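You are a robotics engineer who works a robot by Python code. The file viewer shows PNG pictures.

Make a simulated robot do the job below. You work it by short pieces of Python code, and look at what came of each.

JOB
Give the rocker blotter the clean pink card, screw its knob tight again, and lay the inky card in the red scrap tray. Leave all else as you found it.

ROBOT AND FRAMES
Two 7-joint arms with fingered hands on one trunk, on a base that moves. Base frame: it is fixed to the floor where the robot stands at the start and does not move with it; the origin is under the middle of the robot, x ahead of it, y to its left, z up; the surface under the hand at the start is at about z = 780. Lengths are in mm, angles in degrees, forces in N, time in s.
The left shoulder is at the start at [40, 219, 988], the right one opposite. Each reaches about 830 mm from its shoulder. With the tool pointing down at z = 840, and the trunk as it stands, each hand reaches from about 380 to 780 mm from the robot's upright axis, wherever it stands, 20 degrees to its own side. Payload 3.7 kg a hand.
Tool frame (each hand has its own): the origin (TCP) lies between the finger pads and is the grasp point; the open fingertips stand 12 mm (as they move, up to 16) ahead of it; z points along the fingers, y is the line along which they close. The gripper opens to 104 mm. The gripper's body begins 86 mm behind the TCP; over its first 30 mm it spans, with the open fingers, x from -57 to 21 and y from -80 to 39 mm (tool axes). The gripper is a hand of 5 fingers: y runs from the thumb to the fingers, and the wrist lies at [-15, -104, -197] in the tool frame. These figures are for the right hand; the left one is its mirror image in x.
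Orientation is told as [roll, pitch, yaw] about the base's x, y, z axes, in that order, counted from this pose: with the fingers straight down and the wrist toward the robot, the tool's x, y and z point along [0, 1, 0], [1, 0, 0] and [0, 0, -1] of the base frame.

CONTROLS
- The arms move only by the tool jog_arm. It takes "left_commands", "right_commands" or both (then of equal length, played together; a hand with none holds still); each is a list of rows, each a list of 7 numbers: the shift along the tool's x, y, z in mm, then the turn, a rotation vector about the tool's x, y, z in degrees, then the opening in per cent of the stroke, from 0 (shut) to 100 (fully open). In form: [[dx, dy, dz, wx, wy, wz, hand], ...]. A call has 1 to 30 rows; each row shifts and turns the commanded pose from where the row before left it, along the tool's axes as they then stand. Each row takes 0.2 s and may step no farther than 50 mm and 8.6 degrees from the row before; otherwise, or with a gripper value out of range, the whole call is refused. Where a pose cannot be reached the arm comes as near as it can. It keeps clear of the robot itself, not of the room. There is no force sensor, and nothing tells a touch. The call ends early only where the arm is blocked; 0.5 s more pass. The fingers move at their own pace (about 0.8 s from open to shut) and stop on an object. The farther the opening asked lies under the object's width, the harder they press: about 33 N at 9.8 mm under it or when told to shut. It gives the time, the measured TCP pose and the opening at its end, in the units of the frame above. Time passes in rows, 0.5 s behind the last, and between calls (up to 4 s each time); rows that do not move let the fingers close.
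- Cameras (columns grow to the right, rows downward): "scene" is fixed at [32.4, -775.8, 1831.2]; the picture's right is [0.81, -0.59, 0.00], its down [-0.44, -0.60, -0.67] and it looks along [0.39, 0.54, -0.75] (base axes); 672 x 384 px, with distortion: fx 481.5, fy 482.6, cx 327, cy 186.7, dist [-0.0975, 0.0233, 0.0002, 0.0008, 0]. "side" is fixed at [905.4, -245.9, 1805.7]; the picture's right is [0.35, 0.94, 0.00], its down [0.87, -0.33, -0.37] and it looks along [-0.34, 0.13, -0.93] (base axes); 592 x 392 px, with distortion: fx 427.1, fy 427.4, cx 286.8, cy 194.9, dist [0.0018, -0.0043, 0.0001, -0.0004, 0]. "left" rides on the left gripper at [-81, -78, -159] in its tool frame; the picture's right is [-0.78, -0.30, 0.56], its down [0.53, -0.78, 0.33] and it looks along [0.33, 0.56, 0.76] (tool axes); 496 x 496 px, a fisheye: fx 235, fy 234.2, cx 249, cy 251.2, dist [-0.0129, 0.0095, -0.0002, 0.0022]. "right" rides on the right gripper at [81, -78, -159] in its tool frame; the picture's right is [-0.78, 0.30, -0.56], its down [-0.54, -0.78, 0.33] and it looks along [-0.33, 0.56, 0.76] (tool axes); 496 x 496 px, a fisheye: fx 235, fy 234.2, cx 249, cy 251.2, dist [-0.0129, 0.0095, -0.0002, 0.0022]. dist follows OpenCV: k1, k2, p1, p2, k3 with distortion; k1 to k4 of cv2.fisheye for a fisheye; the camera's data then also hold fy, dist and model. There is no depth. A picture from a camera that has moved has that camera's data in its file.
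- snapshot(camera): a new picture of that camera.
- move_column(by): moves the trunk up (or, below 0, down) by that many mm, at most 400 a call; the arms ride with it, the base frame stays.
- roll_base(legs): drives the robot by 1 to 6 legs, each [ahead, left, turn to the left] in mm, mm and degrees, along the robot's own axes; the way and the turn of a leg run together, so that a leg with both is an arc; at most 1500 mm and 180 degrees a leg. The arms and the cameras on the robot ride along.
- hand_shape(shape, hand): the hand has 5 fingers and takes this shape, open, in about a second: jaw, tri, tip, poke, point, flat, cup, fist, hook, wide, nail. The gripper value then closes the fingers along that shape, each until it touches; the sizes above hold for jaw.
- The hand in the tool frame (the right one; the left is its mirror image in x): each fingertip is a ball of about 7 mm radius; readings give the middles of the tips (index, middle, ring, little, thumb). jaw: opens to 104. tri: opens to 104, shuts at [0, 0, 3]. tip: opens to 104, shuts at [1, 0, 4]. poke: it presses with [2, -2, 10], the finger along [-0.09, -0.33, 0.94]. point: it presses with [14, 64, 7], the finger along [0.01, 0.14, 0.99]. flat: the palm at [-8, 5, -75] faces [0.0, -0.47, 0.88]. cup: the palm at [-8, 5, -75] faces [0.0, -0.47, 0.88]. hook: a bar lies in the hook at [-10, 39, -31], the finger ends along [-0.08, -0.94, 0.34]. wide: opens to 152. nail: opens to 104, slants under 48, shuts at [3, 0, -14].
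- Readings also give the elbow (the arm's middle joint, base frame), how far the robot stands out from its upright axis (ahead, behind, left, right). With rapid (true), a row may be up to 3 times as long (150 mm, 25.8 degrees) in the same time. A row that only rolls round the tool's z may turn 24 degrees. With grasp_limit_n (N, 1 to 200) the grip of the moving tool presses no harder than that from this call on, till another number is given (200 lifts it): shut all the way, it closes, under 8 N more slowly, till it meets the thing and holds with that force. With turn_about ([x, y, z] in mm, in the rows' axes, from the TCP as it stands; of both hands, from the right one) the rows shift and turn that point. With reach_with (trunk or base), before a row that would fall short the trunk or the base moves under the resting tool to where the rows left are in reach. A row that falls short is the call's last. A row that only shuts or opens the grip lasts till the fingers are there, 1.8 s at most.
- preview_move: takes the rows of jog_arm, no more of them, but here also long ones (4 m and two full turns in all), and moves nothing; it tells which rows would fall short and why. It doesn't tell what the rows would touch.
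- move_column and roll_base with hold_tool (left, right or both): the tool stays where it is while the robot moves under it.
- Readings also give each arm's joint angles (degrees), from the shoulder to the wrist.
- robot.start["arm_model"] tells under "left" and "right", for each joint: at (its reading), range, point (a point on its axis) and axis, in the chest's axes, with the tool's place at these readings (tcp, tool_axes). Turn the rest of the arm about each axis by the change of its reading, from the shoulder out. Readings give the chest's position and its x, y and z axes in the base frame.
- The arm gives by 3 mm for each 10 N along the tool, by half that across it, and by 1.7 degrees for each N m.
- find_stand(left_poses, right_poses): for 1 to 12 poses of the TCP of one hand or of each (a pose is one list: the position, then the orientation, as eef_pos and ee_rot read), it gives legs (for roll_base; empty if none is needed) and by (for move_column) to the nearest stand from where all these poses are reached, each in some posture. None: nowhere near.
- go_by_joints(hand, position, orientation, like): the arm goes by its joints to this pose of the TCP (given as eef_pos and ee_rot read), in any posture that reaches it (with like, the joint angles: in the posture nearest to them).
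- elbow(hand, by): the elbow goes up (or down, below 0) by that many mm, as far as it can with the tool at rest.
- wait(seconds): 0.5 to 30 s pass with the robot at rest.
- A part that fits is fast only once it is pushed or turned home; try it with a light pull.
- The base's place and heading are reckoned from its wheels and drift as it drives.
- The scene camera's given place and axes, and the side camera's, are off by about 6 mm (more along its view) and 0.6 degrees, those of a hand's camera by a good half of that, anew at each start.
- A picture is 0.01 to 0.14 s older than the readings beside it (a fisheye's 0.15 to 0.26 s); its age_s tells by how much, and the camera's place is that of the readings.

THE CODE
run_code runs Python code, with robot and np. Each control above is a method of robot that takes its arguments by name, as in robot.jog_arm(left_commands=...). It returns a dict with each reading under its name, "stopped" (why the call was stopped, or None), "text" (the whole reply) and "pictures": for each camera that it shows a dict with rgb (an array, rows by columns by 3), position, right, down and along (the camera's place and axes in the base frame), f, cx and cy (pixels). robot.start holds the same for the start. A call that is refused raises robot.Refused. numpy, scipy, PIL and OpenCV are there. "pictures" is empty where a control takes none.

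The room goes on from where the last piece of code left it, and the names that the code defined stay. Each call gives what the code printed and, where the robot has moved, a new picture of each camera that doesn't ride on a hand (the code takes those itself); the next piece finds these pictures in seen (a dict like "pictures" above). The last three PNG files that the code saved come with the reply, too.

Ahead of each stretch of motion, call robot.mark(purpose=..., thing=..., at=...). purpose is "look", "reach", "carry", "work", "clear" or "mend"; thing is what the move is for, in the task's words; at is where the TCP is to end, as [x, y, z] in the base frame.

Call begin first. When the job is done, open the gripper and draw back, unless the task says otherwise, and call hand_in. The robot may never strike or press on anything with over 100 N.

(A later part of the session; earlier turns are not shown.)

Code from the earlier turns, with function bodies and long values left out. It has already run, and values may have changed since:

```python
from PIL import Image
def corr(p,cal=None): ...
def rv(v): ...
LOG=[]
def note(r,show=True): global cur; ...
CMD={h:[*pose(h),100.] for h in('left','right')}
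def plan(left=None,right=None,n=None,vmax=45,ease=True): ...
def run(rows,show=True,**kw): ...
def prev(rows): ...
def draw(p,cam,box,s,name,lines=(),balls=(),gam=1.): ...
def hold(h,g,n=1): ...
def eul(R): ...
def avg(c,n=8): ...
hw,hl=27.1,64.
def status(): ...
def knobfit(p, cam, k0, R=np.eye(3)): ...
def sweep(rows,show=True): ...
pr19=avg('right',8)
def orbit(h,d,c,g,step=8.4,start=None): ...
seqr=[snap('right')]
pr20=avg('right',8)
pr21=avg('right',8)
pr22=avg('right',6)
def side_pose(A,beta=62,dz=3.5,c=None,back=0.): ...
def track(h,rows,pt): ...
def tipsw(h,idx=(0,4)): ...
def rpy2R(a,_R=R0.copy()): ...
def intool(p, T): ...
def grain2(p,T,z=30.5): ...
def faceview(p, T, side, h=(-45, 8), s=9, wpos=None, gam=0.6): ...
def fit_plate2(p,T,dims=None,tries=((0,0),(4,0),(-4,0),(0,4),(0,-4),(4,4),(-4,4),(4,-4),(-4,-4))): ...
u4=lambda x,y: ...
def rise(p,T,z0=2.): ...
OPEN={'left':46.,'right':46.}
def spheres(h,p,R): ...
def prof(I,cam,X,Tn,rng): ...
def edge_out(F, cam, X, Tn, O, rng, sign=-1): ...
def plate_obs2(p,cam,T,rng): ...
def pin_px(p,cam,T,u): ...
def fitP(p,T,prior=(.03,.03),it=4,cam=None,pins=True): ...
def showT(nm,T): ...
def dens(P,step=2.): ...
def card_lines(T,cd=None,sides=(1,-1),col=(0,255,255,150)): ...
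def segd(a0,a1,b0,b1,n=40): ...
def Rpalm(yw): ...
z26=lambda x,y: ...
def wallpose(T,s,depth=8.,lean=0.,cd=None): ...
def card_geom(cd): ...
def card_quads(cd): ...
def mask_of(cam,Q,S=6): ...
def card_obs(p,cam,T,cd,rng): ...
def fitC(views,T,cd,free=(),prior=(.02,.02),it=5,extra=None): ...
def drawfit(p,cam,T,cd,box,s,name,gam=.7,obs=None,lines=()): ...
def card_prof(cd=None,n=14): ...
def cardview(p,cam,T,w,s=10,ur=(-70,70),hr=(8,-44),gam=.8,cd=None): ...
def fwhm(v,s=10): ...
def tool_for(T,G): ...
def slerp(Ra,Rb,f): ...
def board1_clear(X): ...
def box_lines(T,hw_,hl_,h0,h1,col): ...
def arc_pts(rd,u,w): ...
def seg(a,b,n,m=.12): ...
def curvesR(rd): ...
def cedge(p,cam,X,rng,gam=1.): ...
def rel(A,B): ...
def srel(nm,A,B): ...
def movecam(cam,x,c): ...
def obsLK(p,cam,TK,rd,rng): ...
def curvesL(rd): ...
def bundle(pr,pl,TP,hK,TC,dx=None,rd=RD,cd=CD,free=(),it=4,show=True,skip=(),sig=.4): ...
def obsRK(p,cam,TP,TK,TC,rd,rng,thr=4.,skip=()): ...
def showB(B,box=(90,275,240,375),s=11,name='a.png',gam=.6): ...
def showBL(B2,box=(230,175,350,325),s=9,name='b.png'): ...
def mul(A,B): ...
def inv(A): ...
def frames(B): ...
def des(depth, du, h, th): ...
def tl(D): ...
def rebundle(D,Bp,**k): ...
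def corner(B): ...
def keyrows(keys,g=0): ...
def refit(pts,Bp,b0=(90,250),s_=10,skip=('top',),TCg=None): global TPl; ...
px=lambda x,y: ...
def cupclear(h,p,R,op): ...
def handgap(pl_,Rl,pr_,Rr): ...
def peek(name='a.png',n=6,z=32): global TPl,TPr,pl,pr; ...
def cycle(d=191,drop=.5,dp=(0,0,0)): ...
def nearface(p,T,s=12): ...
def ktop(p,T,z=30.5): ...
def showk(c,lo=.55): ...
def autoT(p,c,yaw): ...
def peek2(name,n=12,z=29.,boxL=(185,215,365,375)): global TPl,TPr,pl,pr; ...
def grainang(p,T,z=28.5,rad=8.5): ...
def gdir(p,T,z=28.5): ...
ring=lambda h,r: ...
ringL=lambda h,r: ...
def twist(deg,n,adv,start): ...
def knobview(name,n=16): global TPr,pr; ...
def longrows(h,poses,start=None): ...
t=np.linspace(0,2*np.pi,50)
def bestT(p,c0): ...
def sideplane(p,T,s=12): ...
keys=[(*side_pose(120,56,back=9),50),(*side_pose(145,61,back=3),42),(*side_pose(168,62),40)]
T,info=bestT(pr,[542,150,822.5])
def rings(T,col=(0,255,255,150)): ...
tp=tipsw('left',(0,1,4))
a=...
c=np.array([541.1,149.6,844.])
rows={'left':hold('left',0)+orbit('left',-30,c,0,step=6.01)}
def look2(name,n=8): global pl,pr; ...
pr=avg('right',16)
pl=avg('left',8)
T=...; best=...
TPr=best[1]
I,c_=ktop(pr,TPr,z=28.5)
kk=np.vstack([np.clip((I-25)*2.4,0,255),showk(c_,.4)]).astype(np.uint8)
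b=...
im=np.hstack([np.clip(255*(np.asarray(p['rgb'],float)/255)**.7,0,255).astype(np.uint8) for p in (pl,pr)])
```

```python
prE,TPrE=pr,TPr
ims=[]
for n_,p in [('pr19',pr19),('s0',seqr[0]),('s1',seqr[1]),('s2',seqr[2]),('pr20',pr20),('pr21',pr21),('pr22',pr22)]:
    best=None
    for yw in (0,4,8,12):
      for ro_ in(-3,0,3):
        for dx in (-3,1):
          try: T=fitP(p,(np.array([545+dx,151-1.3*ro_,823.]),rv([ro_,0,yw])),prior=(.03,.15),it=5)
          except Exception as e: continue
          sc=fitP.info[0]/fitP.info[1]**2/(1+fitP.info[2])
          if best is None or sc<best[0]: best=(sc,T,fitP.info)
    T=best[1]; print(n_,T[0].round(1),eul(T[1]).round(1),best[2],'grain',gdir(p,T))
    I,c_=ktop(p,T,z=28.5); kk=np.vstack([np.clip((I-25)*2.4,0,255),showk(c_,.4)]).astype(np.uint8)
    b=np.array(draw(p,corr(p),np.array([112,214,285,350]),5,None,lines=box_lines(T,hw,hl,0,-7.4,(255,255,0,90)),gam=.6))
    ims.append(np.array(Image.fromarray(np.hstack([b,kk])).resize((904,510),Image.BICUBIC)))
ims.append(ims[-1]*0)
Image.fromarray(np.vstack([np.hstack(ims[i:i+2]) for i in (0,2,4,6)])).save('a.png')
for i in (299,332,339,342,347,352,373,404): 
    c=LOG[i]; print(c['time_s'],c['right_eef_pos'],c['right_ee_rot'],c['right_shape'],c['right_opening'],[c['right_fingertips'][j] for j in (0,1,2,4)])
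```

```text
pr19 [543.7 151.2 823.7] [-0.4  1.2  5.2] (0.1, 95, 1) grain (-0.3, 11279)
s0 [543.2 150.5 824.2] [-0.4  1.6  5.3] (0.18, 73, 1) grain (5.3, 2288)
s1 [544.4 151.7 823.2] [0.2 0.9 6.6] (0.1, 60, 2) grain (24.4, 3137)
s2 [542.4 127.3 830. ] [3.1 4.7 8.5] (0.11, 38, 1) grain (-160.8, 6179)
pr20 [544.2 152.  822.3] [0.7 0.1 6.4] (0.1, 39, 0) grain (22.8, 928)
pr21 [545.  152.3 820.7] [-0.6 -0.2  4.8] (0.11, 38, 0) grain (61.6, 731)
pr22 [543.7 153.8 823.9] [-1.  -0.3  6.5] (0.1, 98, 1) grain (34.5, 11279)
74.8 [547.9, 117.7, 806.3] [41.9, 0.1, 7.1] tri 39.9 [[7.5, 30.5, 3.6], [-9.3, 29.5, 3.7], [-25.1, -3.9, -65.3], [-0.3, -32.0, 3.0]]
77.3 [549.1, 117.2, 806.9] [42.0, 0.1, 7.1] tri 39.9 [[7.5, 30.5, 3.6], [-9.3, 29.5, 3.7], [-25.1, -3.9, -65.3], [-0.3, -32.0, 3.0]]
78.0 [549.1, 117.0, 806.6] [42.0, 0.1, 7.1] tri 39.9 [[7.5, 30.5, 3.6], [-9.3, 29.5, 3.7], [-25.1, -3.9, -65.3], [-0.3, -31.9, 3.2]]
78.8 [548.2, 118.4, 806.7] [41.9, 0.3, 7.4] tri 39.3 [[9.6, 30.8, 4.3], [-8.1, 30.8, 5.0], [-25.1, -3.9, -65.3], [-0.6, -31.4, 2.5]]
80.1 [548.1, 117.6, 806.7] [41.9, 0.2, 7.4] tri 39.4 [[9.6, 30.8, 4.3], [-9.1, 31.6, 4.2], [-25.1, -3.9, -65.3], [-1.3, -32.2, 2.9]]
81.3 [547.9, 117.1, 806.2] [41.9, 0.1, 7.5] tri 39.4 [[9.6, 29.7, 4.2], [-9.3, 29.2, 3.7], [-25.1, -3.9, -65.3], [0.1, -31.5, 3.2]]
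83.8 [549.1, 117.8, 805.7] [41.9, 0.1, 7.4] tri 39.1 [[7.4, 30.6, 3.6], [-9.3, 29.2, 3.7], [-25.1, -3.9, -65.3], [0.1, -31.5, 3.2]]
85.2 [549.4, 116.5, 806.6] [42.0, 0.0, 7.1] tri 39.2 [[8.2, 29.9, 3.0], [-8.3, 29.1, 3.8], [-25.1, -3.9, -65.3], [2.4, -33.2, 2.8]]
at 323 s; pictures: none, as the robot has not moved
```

View /workdir/runs/start0/a.png

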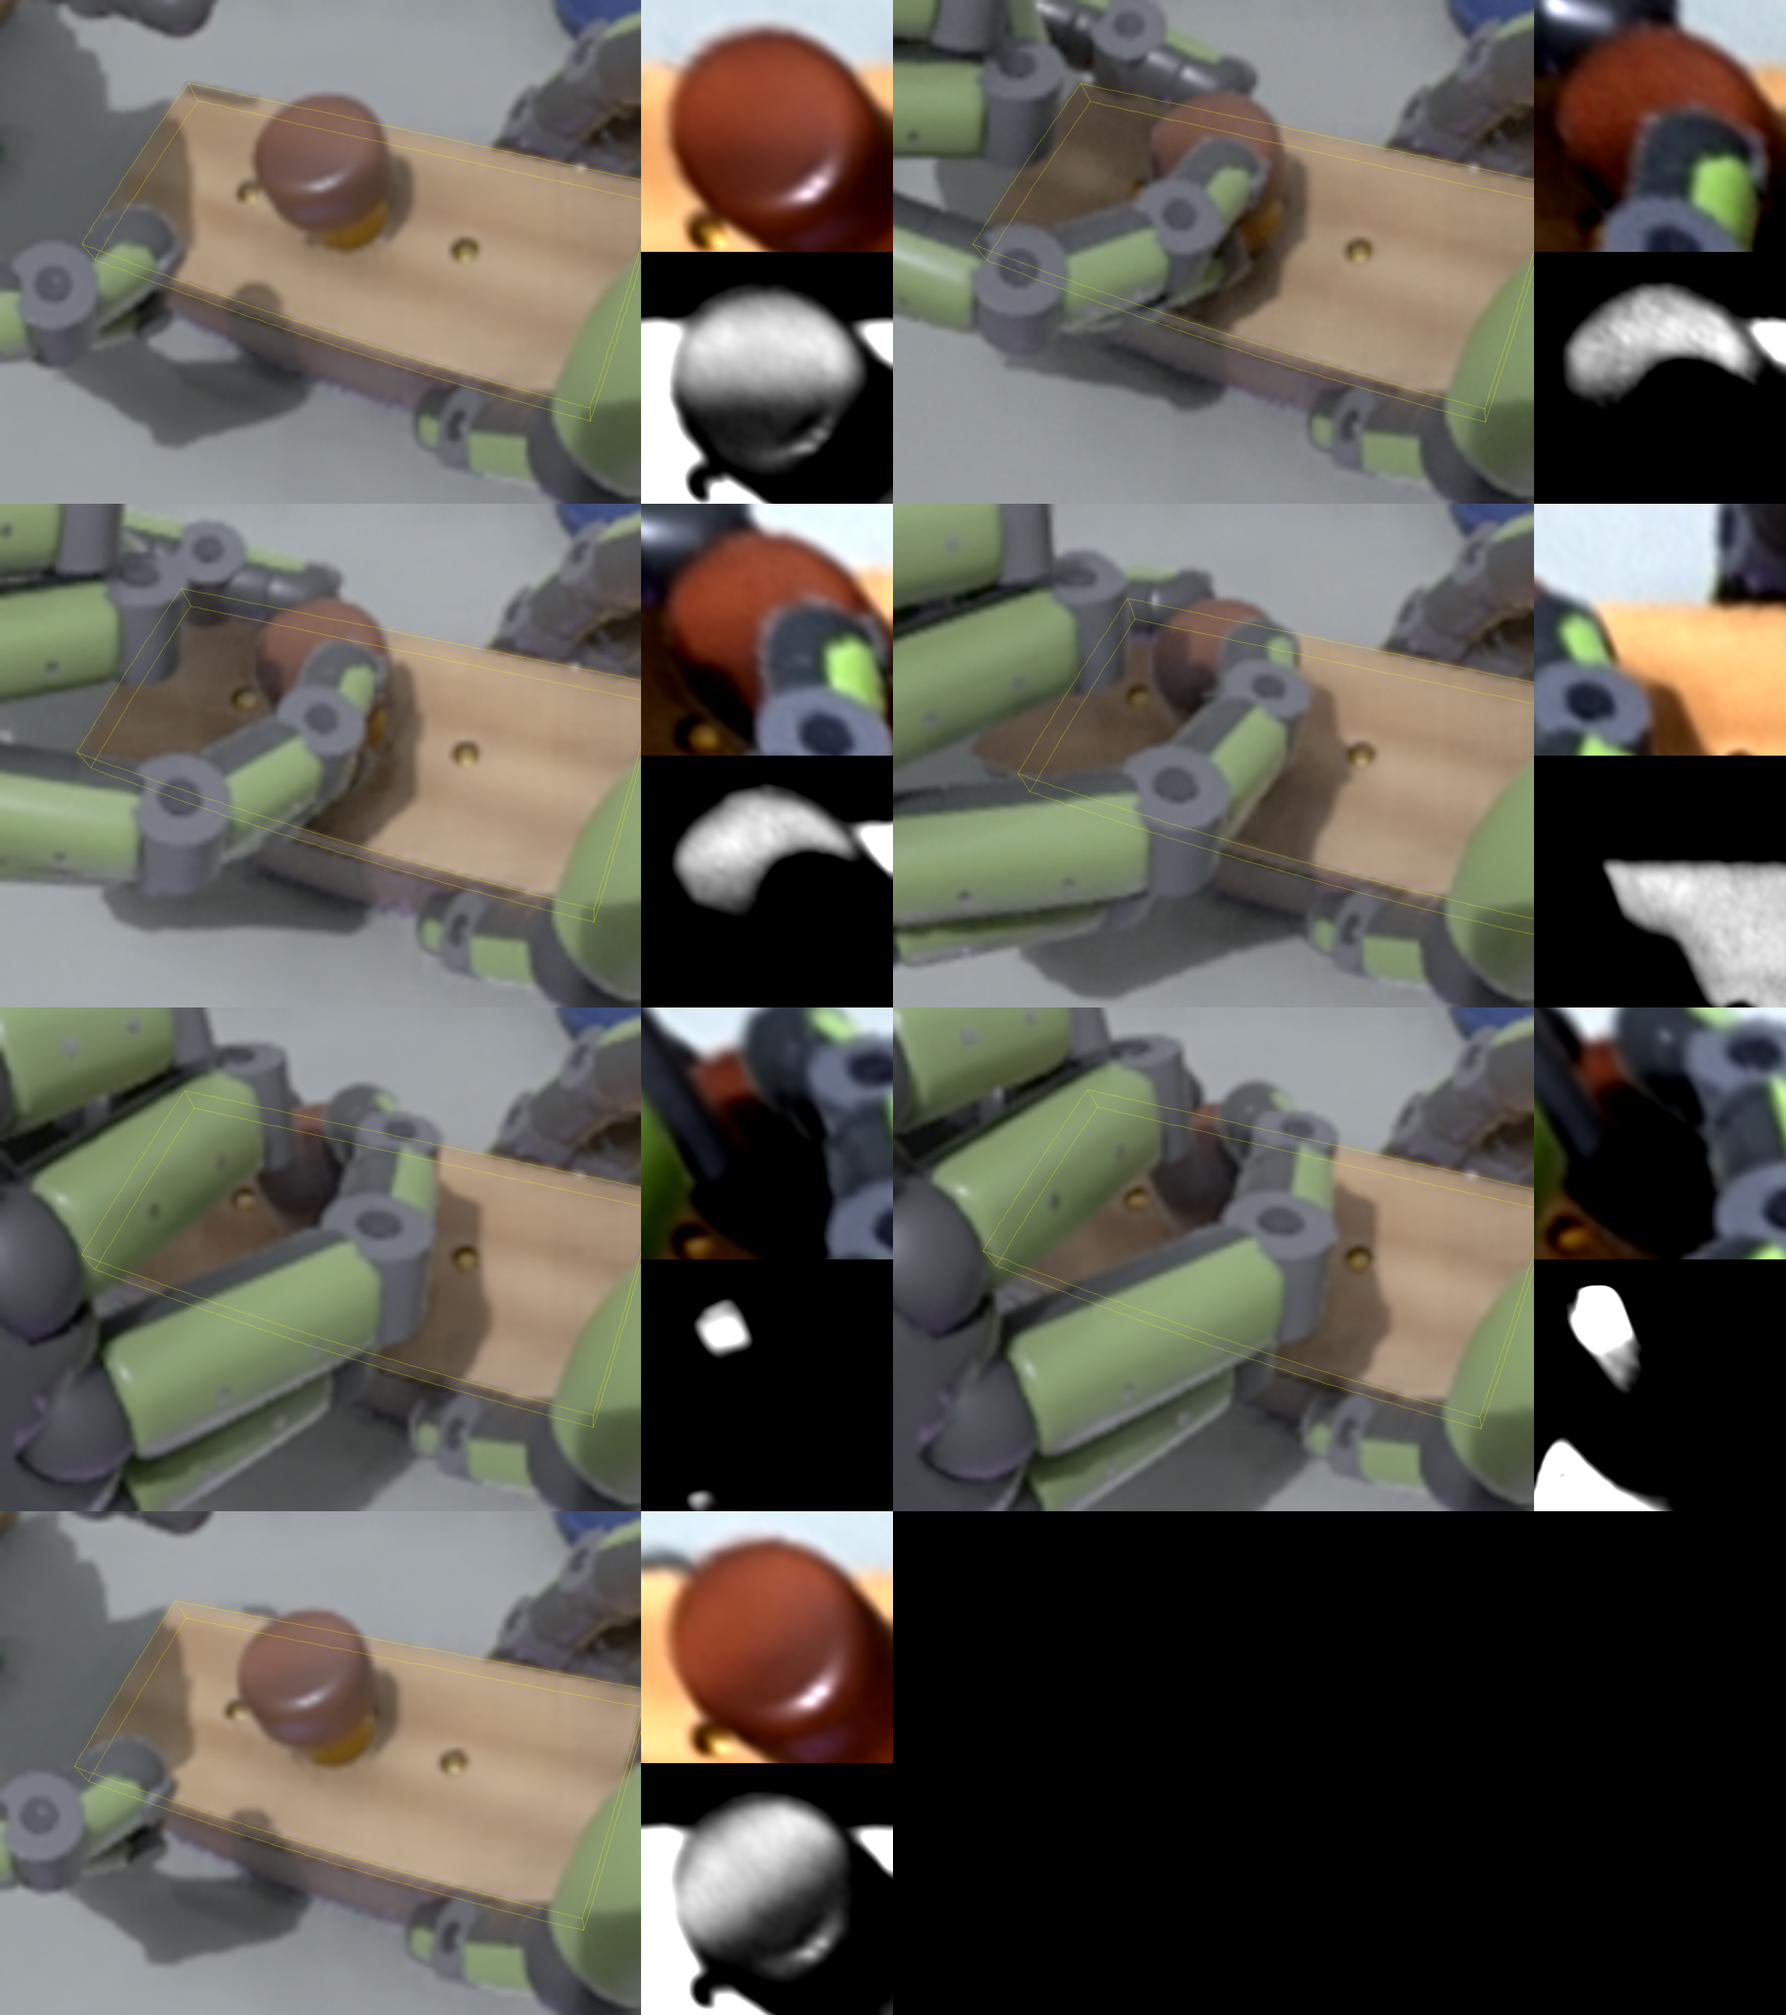

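View /workdir/runs/start0/grain_rows.png

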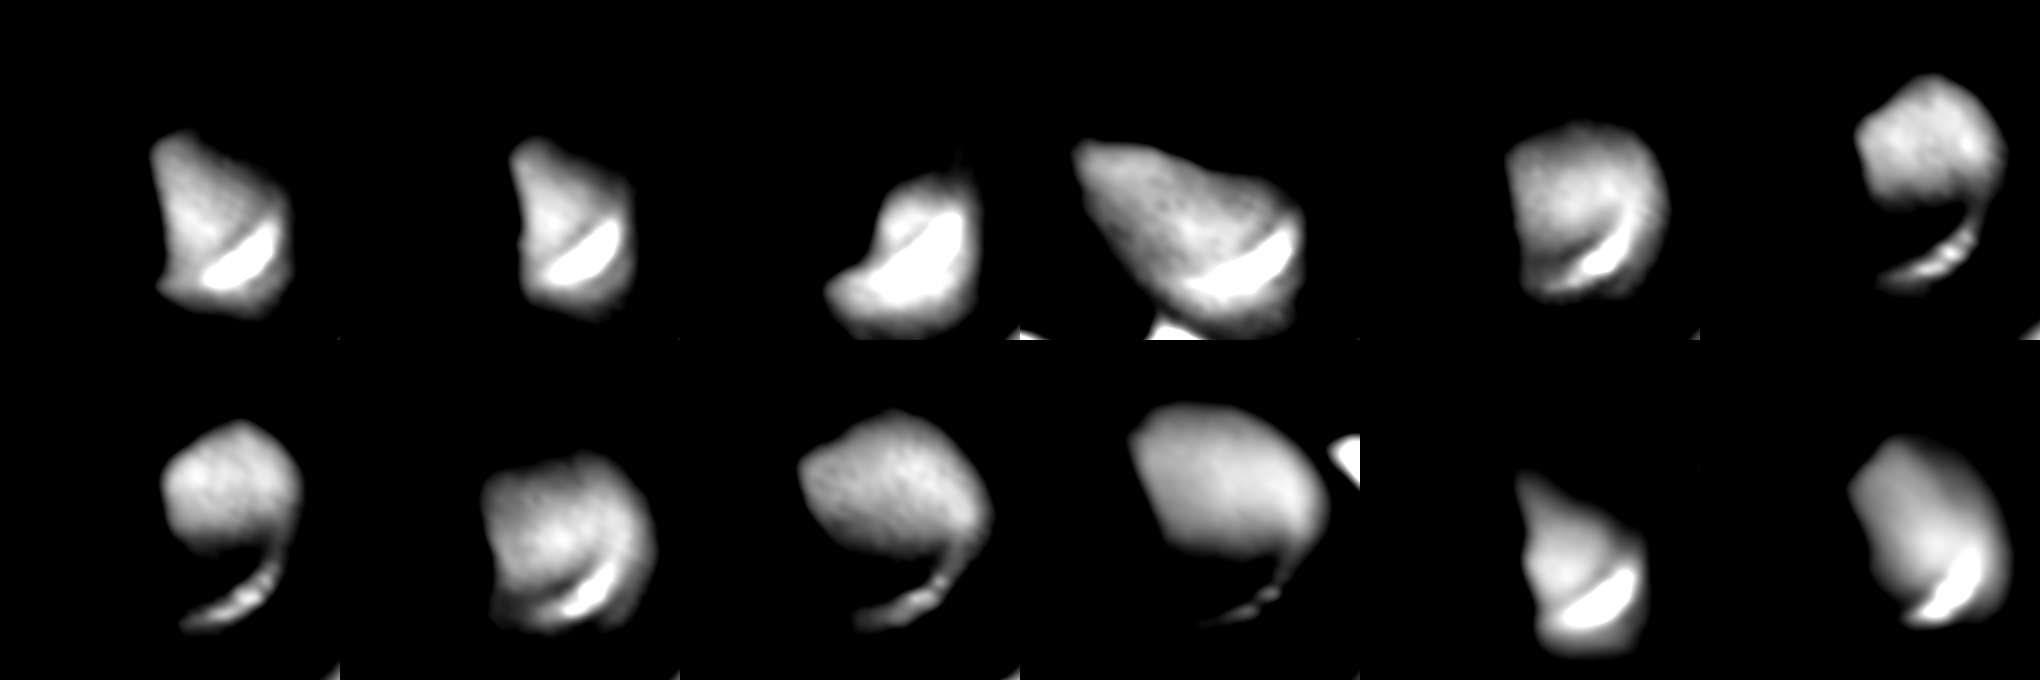

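```python
T00=(np.array([565.6,127.6,823.7]),rv([0,0,3.9]))
ims=[]
for n_,T0_ in [('pl1',T00),('pr1',T00),('pl2',T00),('pr2',T00),('pl3',T00),('pr3',T00)]:
    p=globals()[n_]
    try: T=fitP(p,T0_,prior=(.1,.5),it=4); info=fitP.info
    except Exception as e: T=T0_; info=None
    I,c_=ktop(p,T,z=28.5); print(n_,T[0].round(1),eul(T[1]).round(1),info,gdir(p,T))
    ims.append(np.vstack([np.clip((I-25)*2.4,0,255),showk(c_,.4)]).astype(np.uint8))
Image.fromarray(np.hstack(ims)).save('b.png')
```

```text
pl1 [564.2 129.3 828.5] [1.5 0.3 3.8] (0.1, 138, 1) (-5.0, 11279)
pr1 [564.8 126.9 824.6] [0.6 0.1 4. ] (0.01, 95, 1) (-1.3, 11279)
pl2 [566.2 127.3 824. ] [0.1 2.3 3.9] (0.2, 82, 0) (31.7, 11279)
pr2 [565.8 128.8 824.4] [-0.3 -0.4  3.9] (0.1, 117, 0) (5.1, 11279)
pl3 [568.3 128.  826.2] [-3.8  0.4  6.6] (0.28, 61, 0) (46.4, 8115)
pr3 [566.9 128.8 824.5] [-0.4 -0.   4.6] (0.18, 90, 0) (-180.0, 11279)
at 323 s; pictures: none, as the robot has not moved
```

View /workdir/runs/start0/b.png

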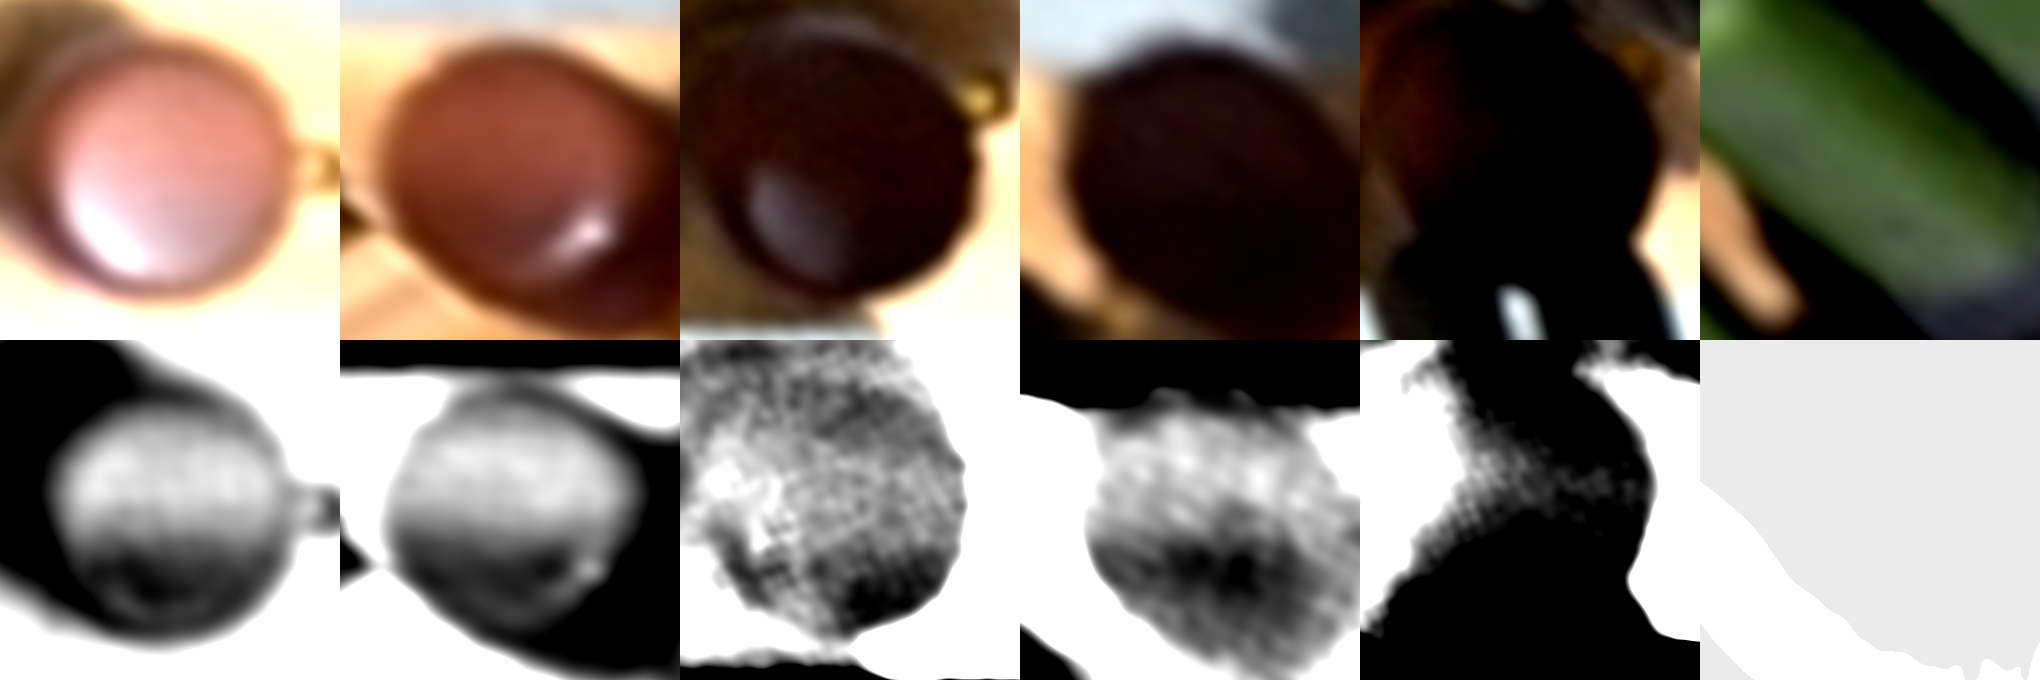

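```python
robot.mark(purpose='mend',thing='rocker blotter',at=[534,154,854])
kn=np.array([543.5,149.5,844.])
keys=[(*side_pose(140,62,back=4),44),(*side_pose(152,62,back=7),46)]
rows=plan(left=keys,n=4); print(np.round(rows['left'],1)); run(rows); status()
def fitnow(c0,yws=(-4,0,4),ros=(-3,0,3)):
    global pr,TPr
    pr=avg('right',12); best=None
    for yw in yws:
      for ro_ in ros:
        for dx in (-3,2):
          try: T=fitP(pr,(np.array(c0)+[dx,-1.3*ro_,0],rv([ro_,1,yw])),prior=(.03,.15),it=5)
          except Exception as e: continue
          sc=fitP.info[0]/fitP.info[1]**2/(1+fitP.info[2])
          if best is None or sc<best[0]: best=(sc,T,fitP.info)
    TPr=best[1]; print('plate',TPr[0].round(1),eul(TPr[1]).round(1),best[2],'knob',(TPr[0]+TPr[1]@[0,0,22.5]).round(1),'grain',gdir(pr,TPr))
def shownow(name):
    I,c_=ktop(pr,TPr,z=28.5); kk=np.vstack([np.clip((I-25)*2.4,0,255),showk(c_,.4)]).astype(np.uint8)
    b=np.array(draw(pr,corr(pr),np.array([112,209,285,345]),5,None,lines=box_lines(TPr,hw,hl,0,-7.4,(255,255,0,80)),balls=[(x,7) for x in tipsw('left',(0,1,4))],gam=.6))
    Image.fromarray(np.hstack([b,kk])).resize((1808,1020),Image.BICUBIC).save(name)
fitnow([546,149,823.5]); shownow('a.png')
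```

```text
[[ 0.9 -2.2 -3.2  2.4  0.  -1.3 44.1]
 [ 0.4  0.5 -1.   4.   0.  -2.1 44.9]
 [-0.2  0.7 -1.1  4.   0.  -2.1 45.6]
 [-0.3  0.4 -0.7  2.  -0.  -1.1 46. ]]
t 324.7 stopped: None
  left [536.7, 155.3, 853.0] [62.0, 0.1, -118.2] open 46.7 q [ 102.   57. -125.  134.   -9.   -8.   17.]
  right [547.4, 97.6, 814.5] [39.1, -0.1, 4.2] open 41.1 q [  71.   48.  -87.  129. -145.   51.  -75.]
  err left [1.4 1.4 4.1] [ 0.1 -0.  -0.2]
 t 324.7 psi -118.2 Lerr [1.4 1.4 4.1] [ 0.1 -0.  -0.2] Rerr [0.8 1.8 0.6] [ 0.1 -0.1  0.2]
    L [[-8.9, 29.8, 4.6], [9.4, 31.3, 4.4], [25.2, -7.1, -54.8], [0.8, -31.2, 3.2]] R [[8.1, 29.6, 3.9], [-7.2, 30.5, 2.3], [-3.0, -31.5, 3.0]]
plate [551.2 149.2 800.6] [ -5.8 -15.    2.6] (0.1, 78, 0) knob [545.3 151.2 822.2] grain (68.8, 1198)
at 325 s; pictures: scene, side, a.png
```

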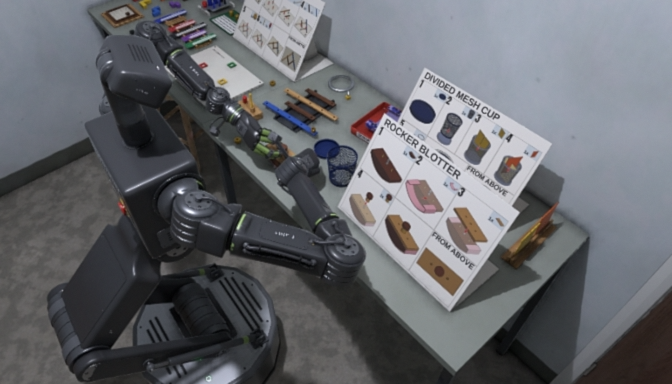

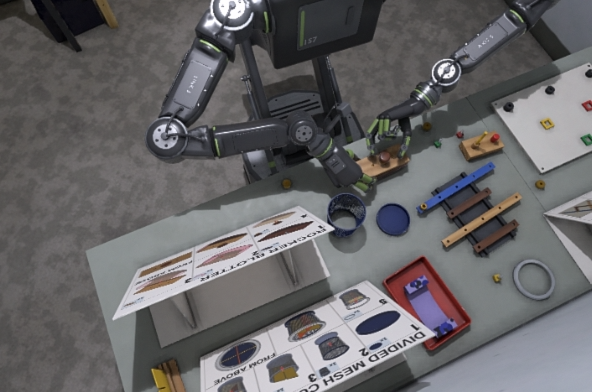

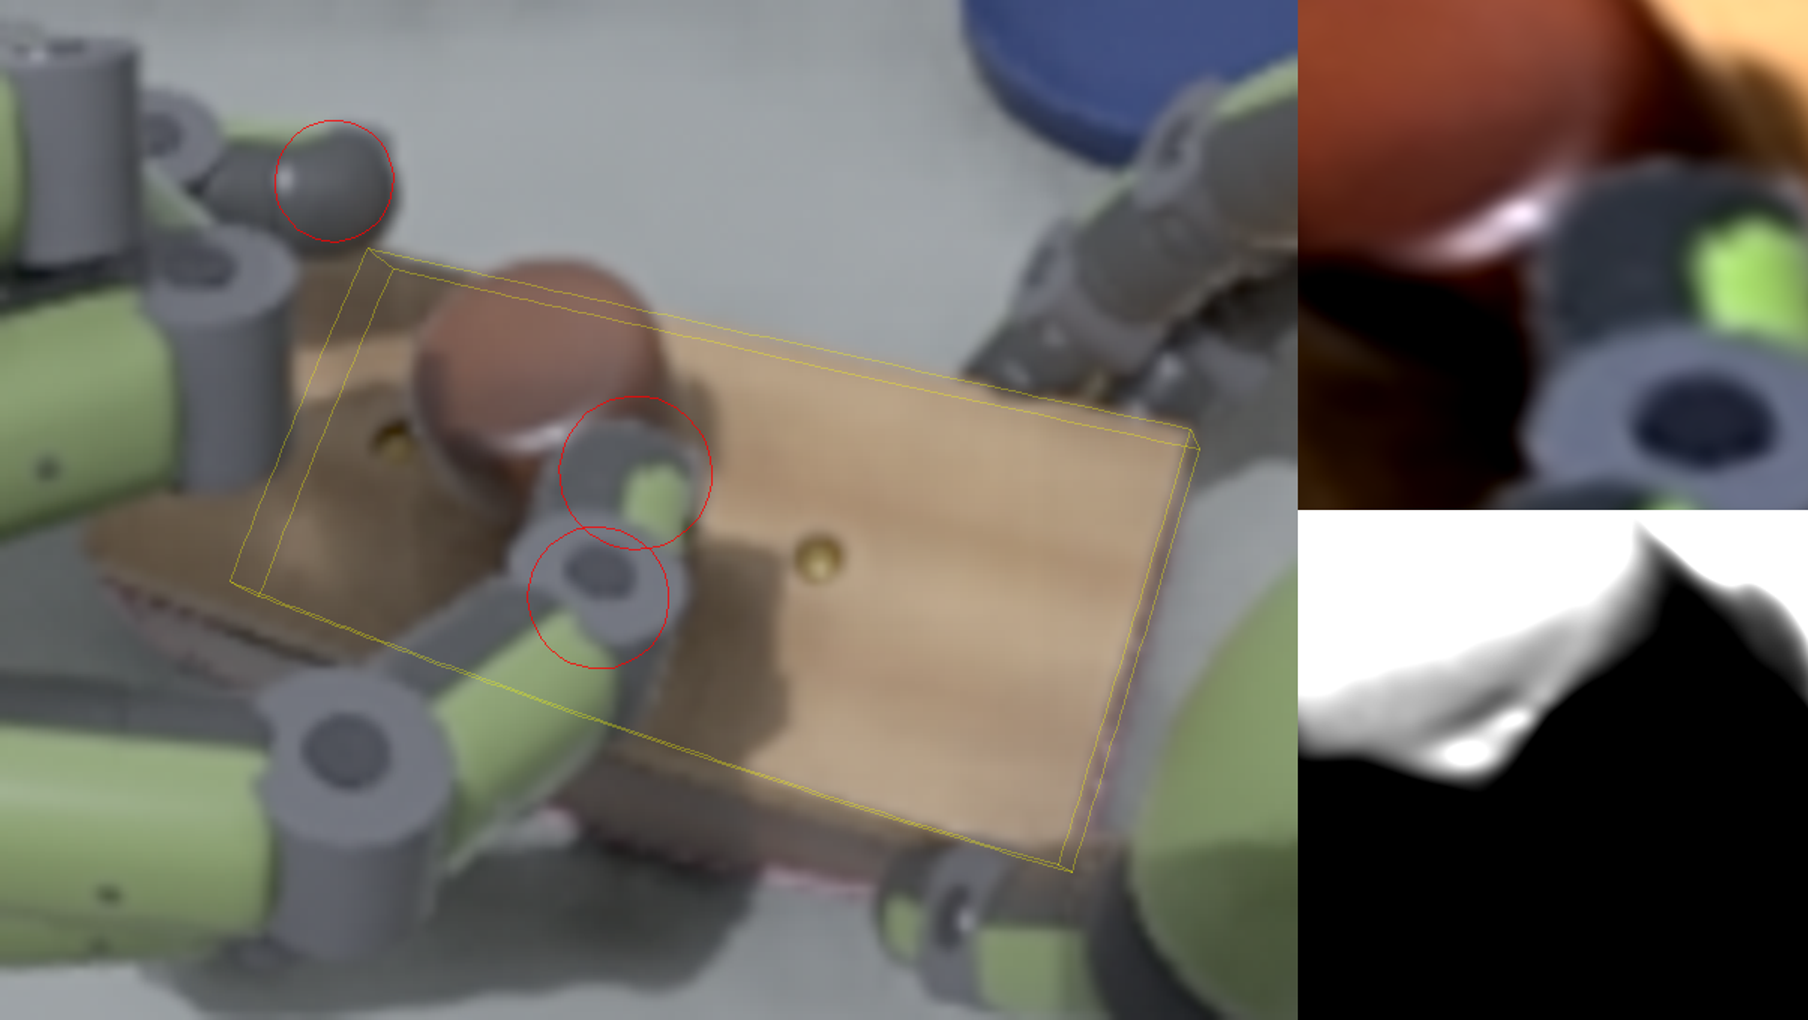

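```python
def refit(c0,yws=(2,5,8),ros=(-3,0,3),pis=(0,),show=False):
    global TPr
    out=[]
    for yw in yws:
      for ro_ in ros:
       for pi_ in pis:
        for dx in (-3,0,3):
          try: T=fitP(pr,(np.array(c0)+[dx,-1.3*ro_,0],rv([ro_,pi_,yw])),prior=(.05,.25),it=5)
          except Exception as e: continue
          if abs(T[0][2]-823.5)>5: continue
          out.append((fitP.info[0]/fitP.info[1]**2/(1+fitP.info[2]),T,fitP.info))
    out.sort(key=lambda o:o[0]); TPr=out[0][1]
    for o in out[:3 if show else 1]: print('plate',o[1][0].round(1),eul(o[1][1]).round(1),o[2],'knob',(o[1][0]+o[1][1]@[0,0,22.5]).round(1))
    print('grain',gdir(pr,TPr))
refit([541,149,823.5],pis=(0,-3),show=True); shownow('a.png')
```

```text
plate [539.6 146.3 823.9] [-0.2 -1.9  4.5] (0.09, 77, 0) knob [538.8 146.4 846.4]
plate [539.5 146.3 824. ] [-0.3 -1.9  4.5] (0.1, 77, 0) knob [538.8 146.4 846.4]
plate [539.6 146.3 823.8] [-0.3 -2.1  4.5] (0.1, 77, 0) knob [538.8 146.4 846.3]
grain (19.2, 10660)
at 325 s; pictures: a.png
```

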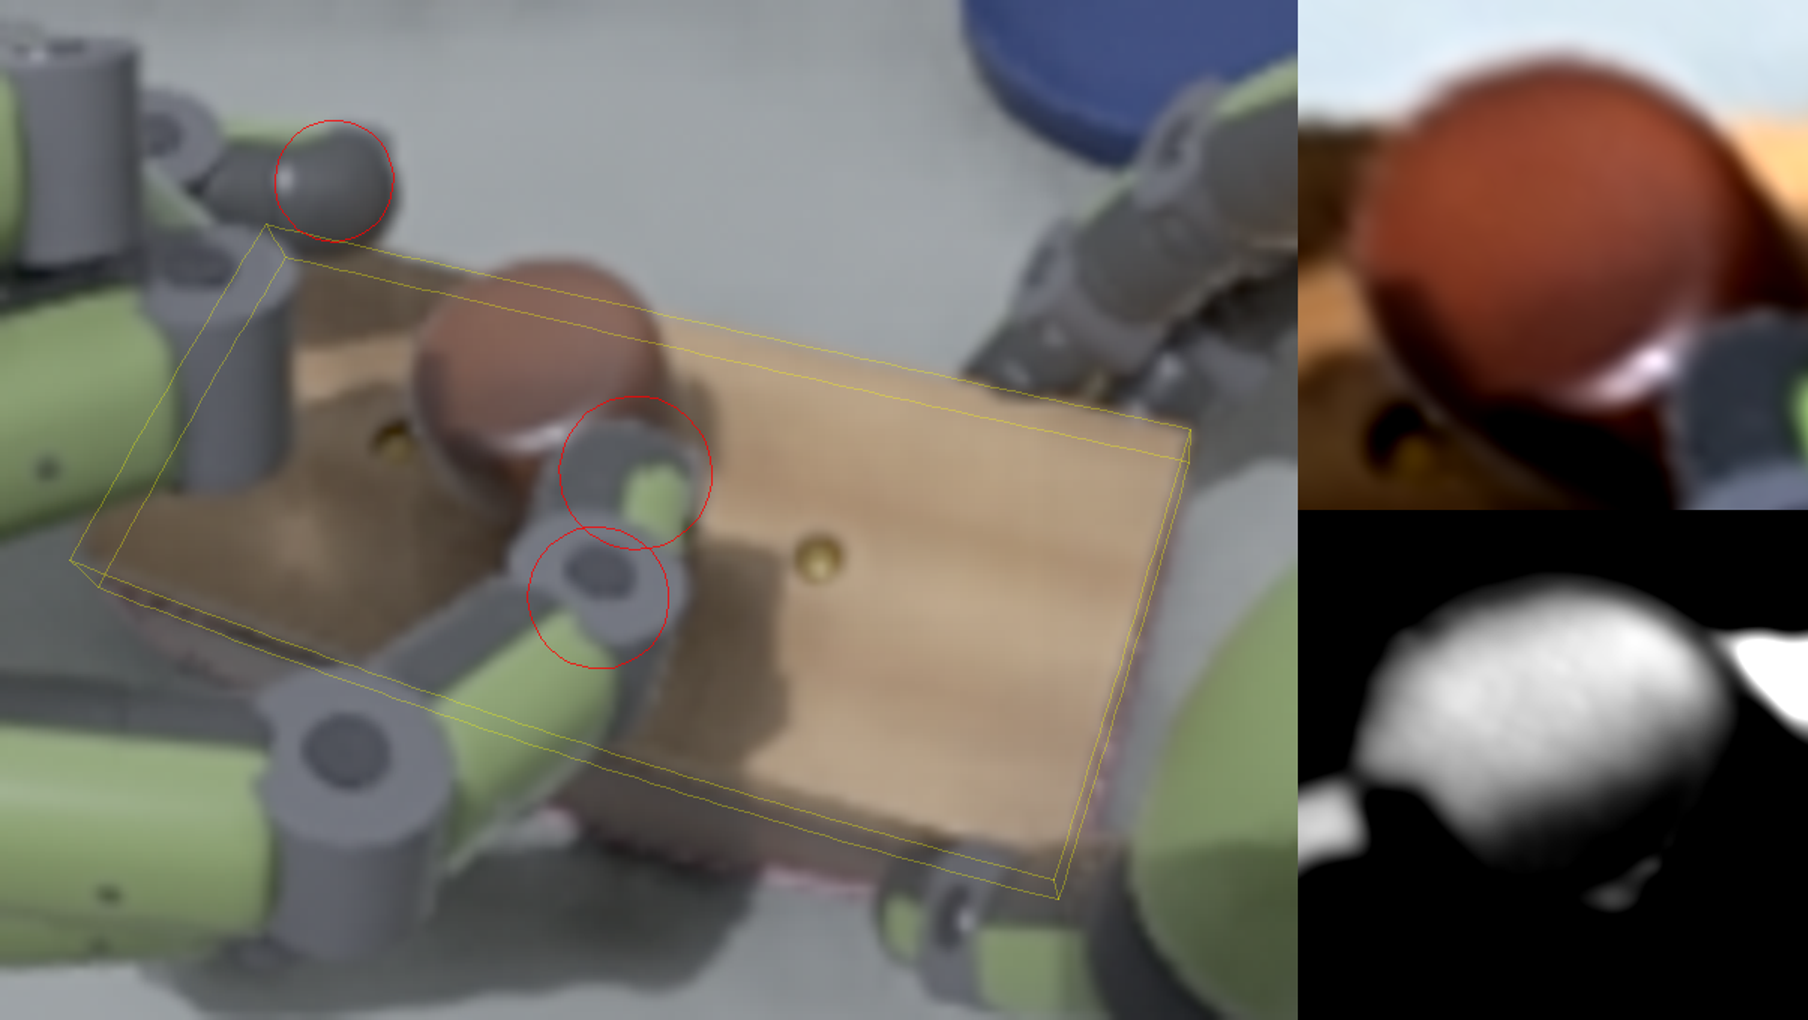

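```python
Rr=rpy2R([42,0,6.]); pt=np.array([545.,114.,805.])
OPEN['left']=47; OPEN['right']=56
keys=[(CMD['right'][0]+[-1,2,0],CMD['right'][1],54),(pt,Rr,54)]
rows=plan(right=keys,n=5); sweep(rows); prev(rows); print(np.round(rows['right'],1))
OPEN['right']=41; kn=np.array([540.,146.5,844.])
for A in (155,150,140,130,120,112):
    for op in (45,22):
        OPEN['left']=op; print(A,op,handgap(*side_pose(A,62),pt,Rr),end='   ')
    print(spheres('left',*side_pose(A,62))['cam'][0].round(0),spheres('left',*side_pose(A,62))['wrist'][0].round(0))
```

```text
closest hands (20.4, 2, 'idxpip', 'thumbip')
{('right', 'cam'): (966, 4, [467.0, 54.0, 988.0]), ('right', 'wrist'): (893, 4, [457.0, -39.0, 941.0]), ('right', 'palm'): (831, 4, [544.0, 32.0, 873.0]), ('right', 'litmcp'): (814, 4, [583.0, 36.0, 826.0])}
5 rows: every row is in reach
right fingertips at the last pose, as now bent (base frame): [[573.0, 126.0, 809.0], [577.0, 114.0, 799.0], [548.0, 51.0, 839.0], [548.0, 39.0, 835.0], [514.0, 111.0, 802.0]]
[[ 2.2 -0.9  1.8  0.1  0.1 -0.1 54. ]
 [ 2.9  0.   3.6  0.4  0.8 -0.4 54. ]
 [ 1.9  0.2  4.6  0.4  0.8 -0.4 54. ]
 [ 1.   0.3  5.4  0.4  0.8 -0.4 54. ]
 [ 0.1  0.2  3.   0.2  0.4 -0.2 54. ]]
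155 45 [(13.0, 'idxpip', 'thumbmcp'), (15.0, 'idxpip', 'thumbip')]   155 22 [(18.0, 'idxpip', 'thumbip'), (19.0, 'idxpip', 'thumbmcp')]   [401. 304. 851.] [430. 313. 951.]
150 45 [(17.0, 'idxpip', 'thumbip'), (17.0, 'idxpip', 'thumbmcp')]   150 22 [(21.0, 'idxpip', 'thumbip'), (23.0, 'idxpip', 'thumbmcp')]   [415. 316. 851.] [445. 322. 951.]
140 45 [(20.0, 'tipI', 'thumbip'), (21.0, 'tipI', 'tipT')]   140 22 [(26.0, 'idxpip', 'thumbip'), (26.0, 'tipI', 'tipT')]   [446. 335. 851.] [477. 335. 951.]
130 45 [(22.0, 'tipI', 'thumbip'), (23.0, 'tipI', 'tipT')]   130 22 [(27.0, 'tipI', 'tipT'), (31.0, 'tipI', 'thumbip')]   [481. 348. 851.] [510. 344. 951.]
120 45 [(25.0, 'tipI', 'thumbip'), (25.0, 'tipI', 'tipT')]   120 22 [(29.0, 'tipI', 'tipT'), (33.0, 'tipI', 'thumbip')]   [516. 355. 851.] [545. 346. 951.]
112 45 [(28.0, 'tipI', 'thumbip'), (28.0, 'tipI', 'tipT')]   112 22 [(30.0, 'tipI', 'tipT'), (34.0, 'tipI', 'thumbip')]   [546. 357. 851.] [573. 343. 951.]
at 325 s; pictures: scene, side
```

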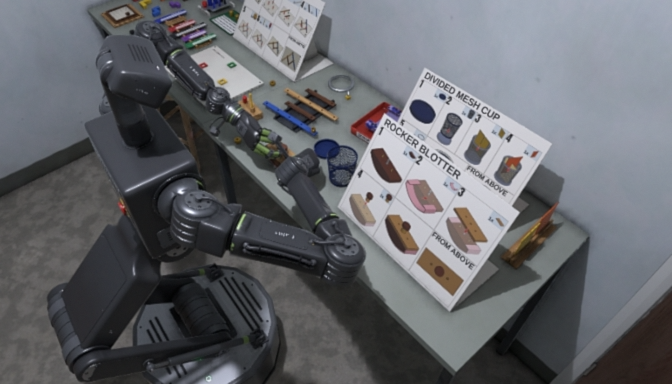

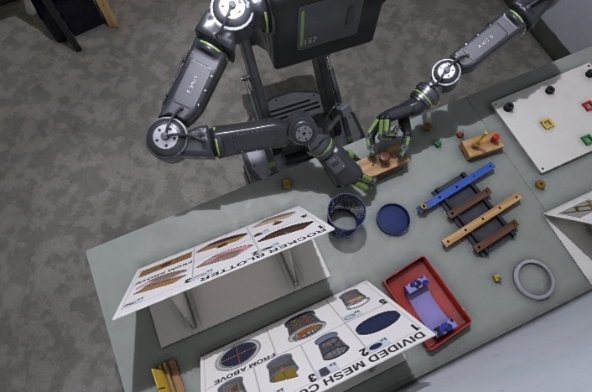

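```python
Rr=rpy2R([42,0,6.]); pt=np.array([544.8,112.5,805.3])
OPEN['left']=47; OPEN['right']=66
r0=hold('right',62)
keys=[(pt,Rr,62)]
rows=plan(right=keys,n=4)
for v in rows['right']: v[6]=62.
rows['right']=r0+rows['right']+hold('right',0)
sweep(rows); print(cupclear('right',CMD['right'][0],CMD['right'][1],66),cupclear('right',pt,Rr,66))
robot.mark(purpose='mend',thing='rocker blotter',at=[545,113,806])
run(rows,grasp_limit_n=60); status()
pr=avg('right',12); refit([541,146.5,823.5],show=True); shownow('a.png')
```

```text
closest hands (22.3, 4, 'idxpip', 'thumbmcp')
{('right', 'cam'): (966, 4, [467.0, 53.0, 988.0]), ('right', 'wrist'): (894, 4, [456.0, -41.0, 942.0]), ('right', 'palm'): (831, 4, [543.0, 30.0, 873.0]), ('right', 'litmcp'): (814, 4, [583.0, 34.0, 826.0])}
[(13.0, 'litmcp'), (24.0, 'palm')] [(20.0, 'litmcp'), (24.0, 'palm')]
t 328.0 stopped: None
  left [536.7, 155.4, 853.0] [62.0, 0.1, -118.3] open 46.8 q [ 102.   57. -125.  134.   -9.   -8.   17.]
  right [543.8, 112.4, 806.0] [42.0, 0.3, 6.1] open 42.4 q [  68.   46.  -87.  127. -147.   46.  -75.]
  err right [-1.  -0.1  0.7] [-0.   0.3  0.1]
 t 328.0 psi -118.3 Lerr [1.4 1.5 4.1] [ 0.1 -0.  -0.3] Rerr [-1.  -0.1  0.7] [-0.   0.3  0.1]
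    L [[-8.9, 29.8, 4.6], [9.4, 31.3, 4.4], [25.2, -7.1, -54.8], [0.8, -31.2, 3.2]] R [[8.7, 31.4, 3.8], [-8.7, 31.0, 3.7], [-0.4, -30.7, 2.5]]
plate [538.4 147.1 825.8] [-1.9 -1.9  4. ] (0.1, 67, 0) knob [537.6 147.8 848.2]
plate [538.4 147.1 825.9] [-2.1 -1.7  3.9] (0.11, 67, 0) knob [537.6 147.9 848.4]
plate [538.4 147.1 825.7] [-1.8 -1.9  4.1] (0.11, 67, 0) knob [537.6 147.8 848.2]
grain (15.4, 10418)
at 328 s; pictures: scene, side, a.png
```

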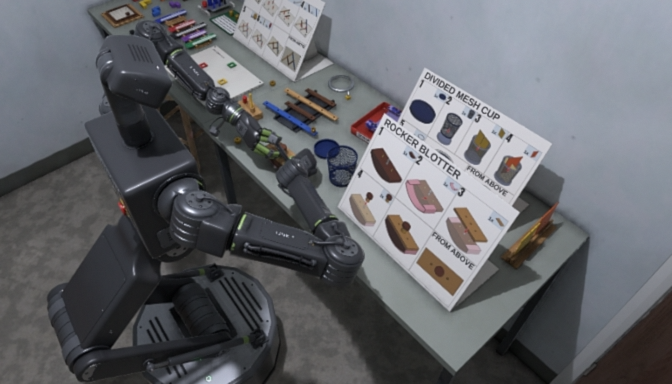

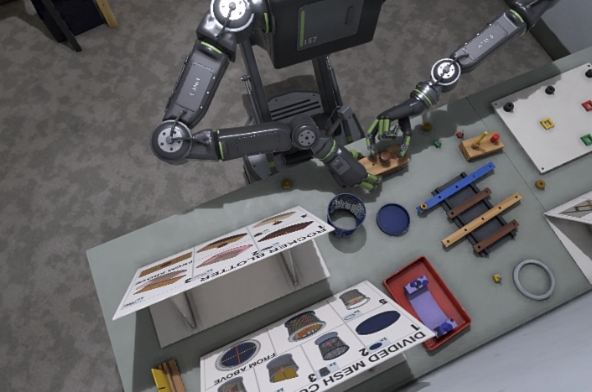

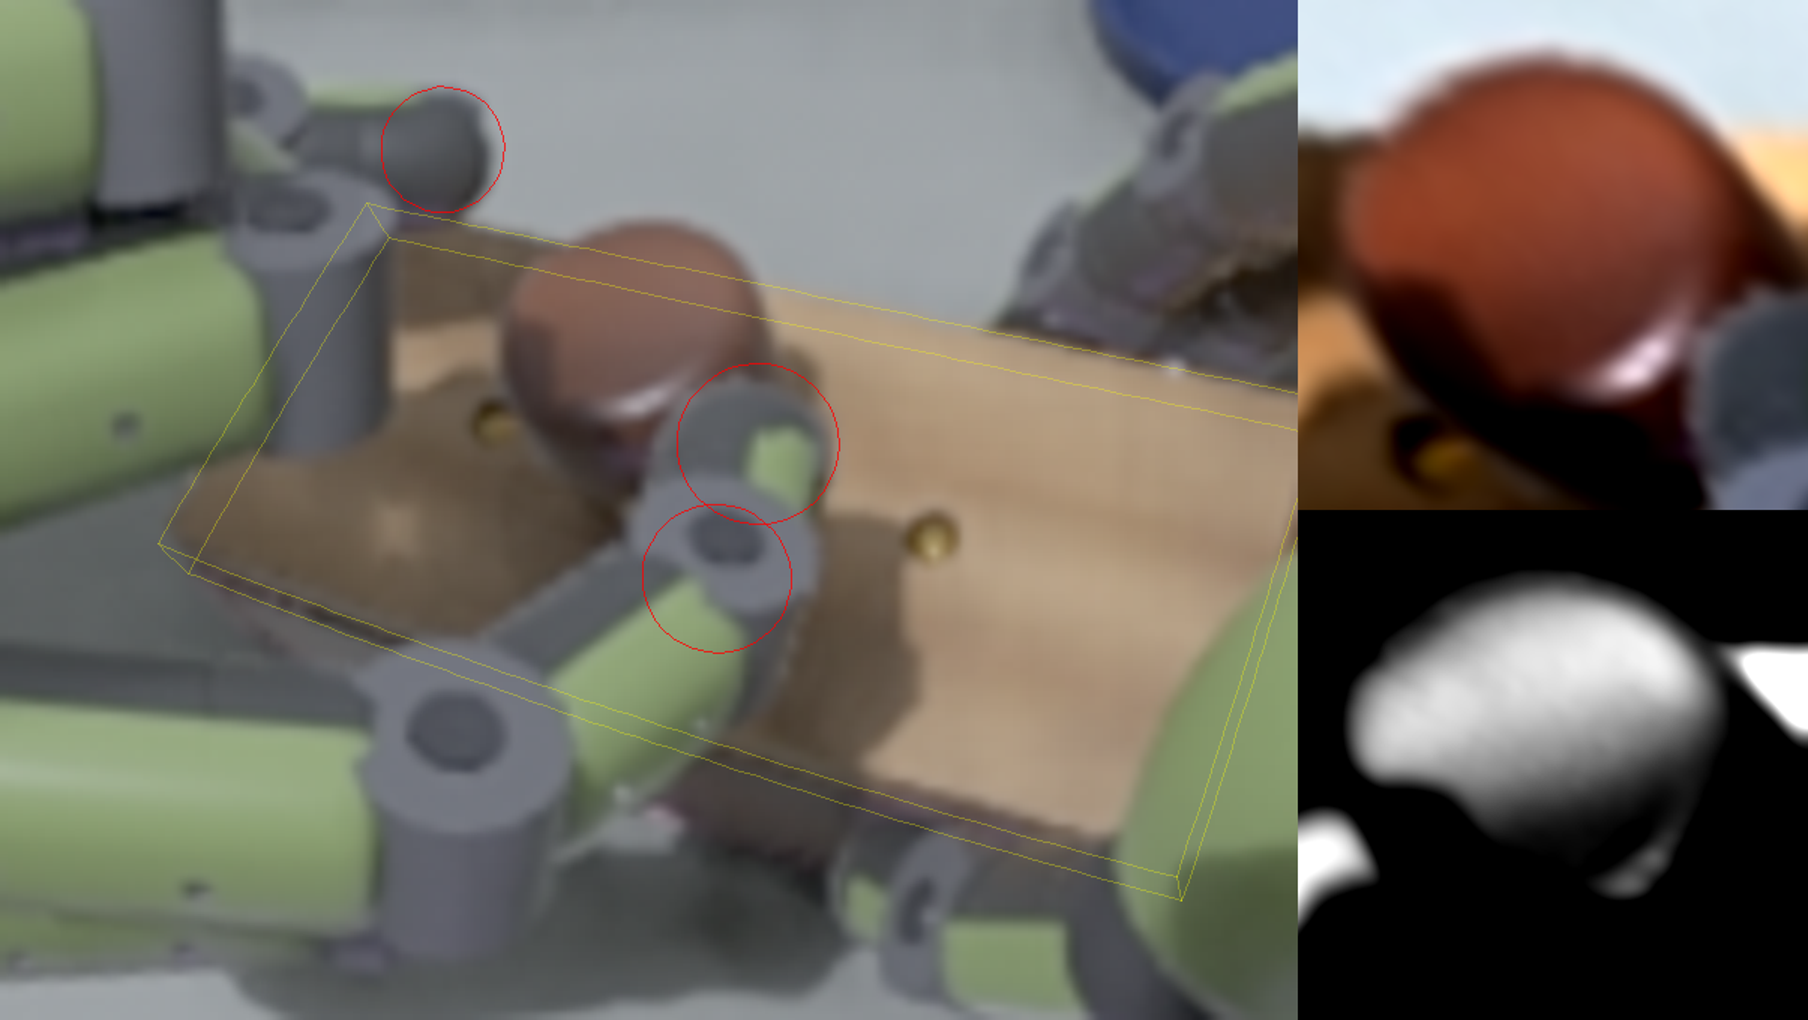

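```python
pl=avg('left',12)
def tri2(k0,R):
    cr_,cl_=corr(pr),corr(pl); k=np.array(k0,float)
    for it in range(2):
        a,ra,na=knobfit(pr,cr_,k,R)
        print('R ray at z=',a[2].round(1),a.round(1),round(ra,2),na)
        k=a
    return k
R_=rv([-1,0,4.2]); k=tri2([540,148.5,846.8],R_)
Tk=(k-R_@[0,0,22.5],R_); tp=tipsw('left',(0,1,4)); print(np.round(tp,1))
a=np.array(draw(pl,corr(pl),np.array([215,225,335,335]),8,None,lines=box_lines(Tk,hw,hl,0,-7.4,(255,255,0,90))+rings(Tk),balls=[(x,7) for x in tp],gam=.55))
b=np.array(draw(pr,corr(pr),np.array([135,208,245,318]),8,None,lines=box_lines(Tk,hw,hl,0,-7.4,(255,255,0,90))+rings(Tk),balls=[(x,7) for x in tp],gam=.55))
Image.fromarray(np.hstack([a,b])).save('a.png')
```

```text
R ray at z= 846.8 [540.  146.9 846.8] 0.21 31
R ray at z= 846.8 [540.1 147.  846.8] 0.16 32
[[522.5 129.2 842.9]
 [529.2 123.9 859.2]
 [554.3 181.4 852.3]]
at 328 s; pictures: a.png
```

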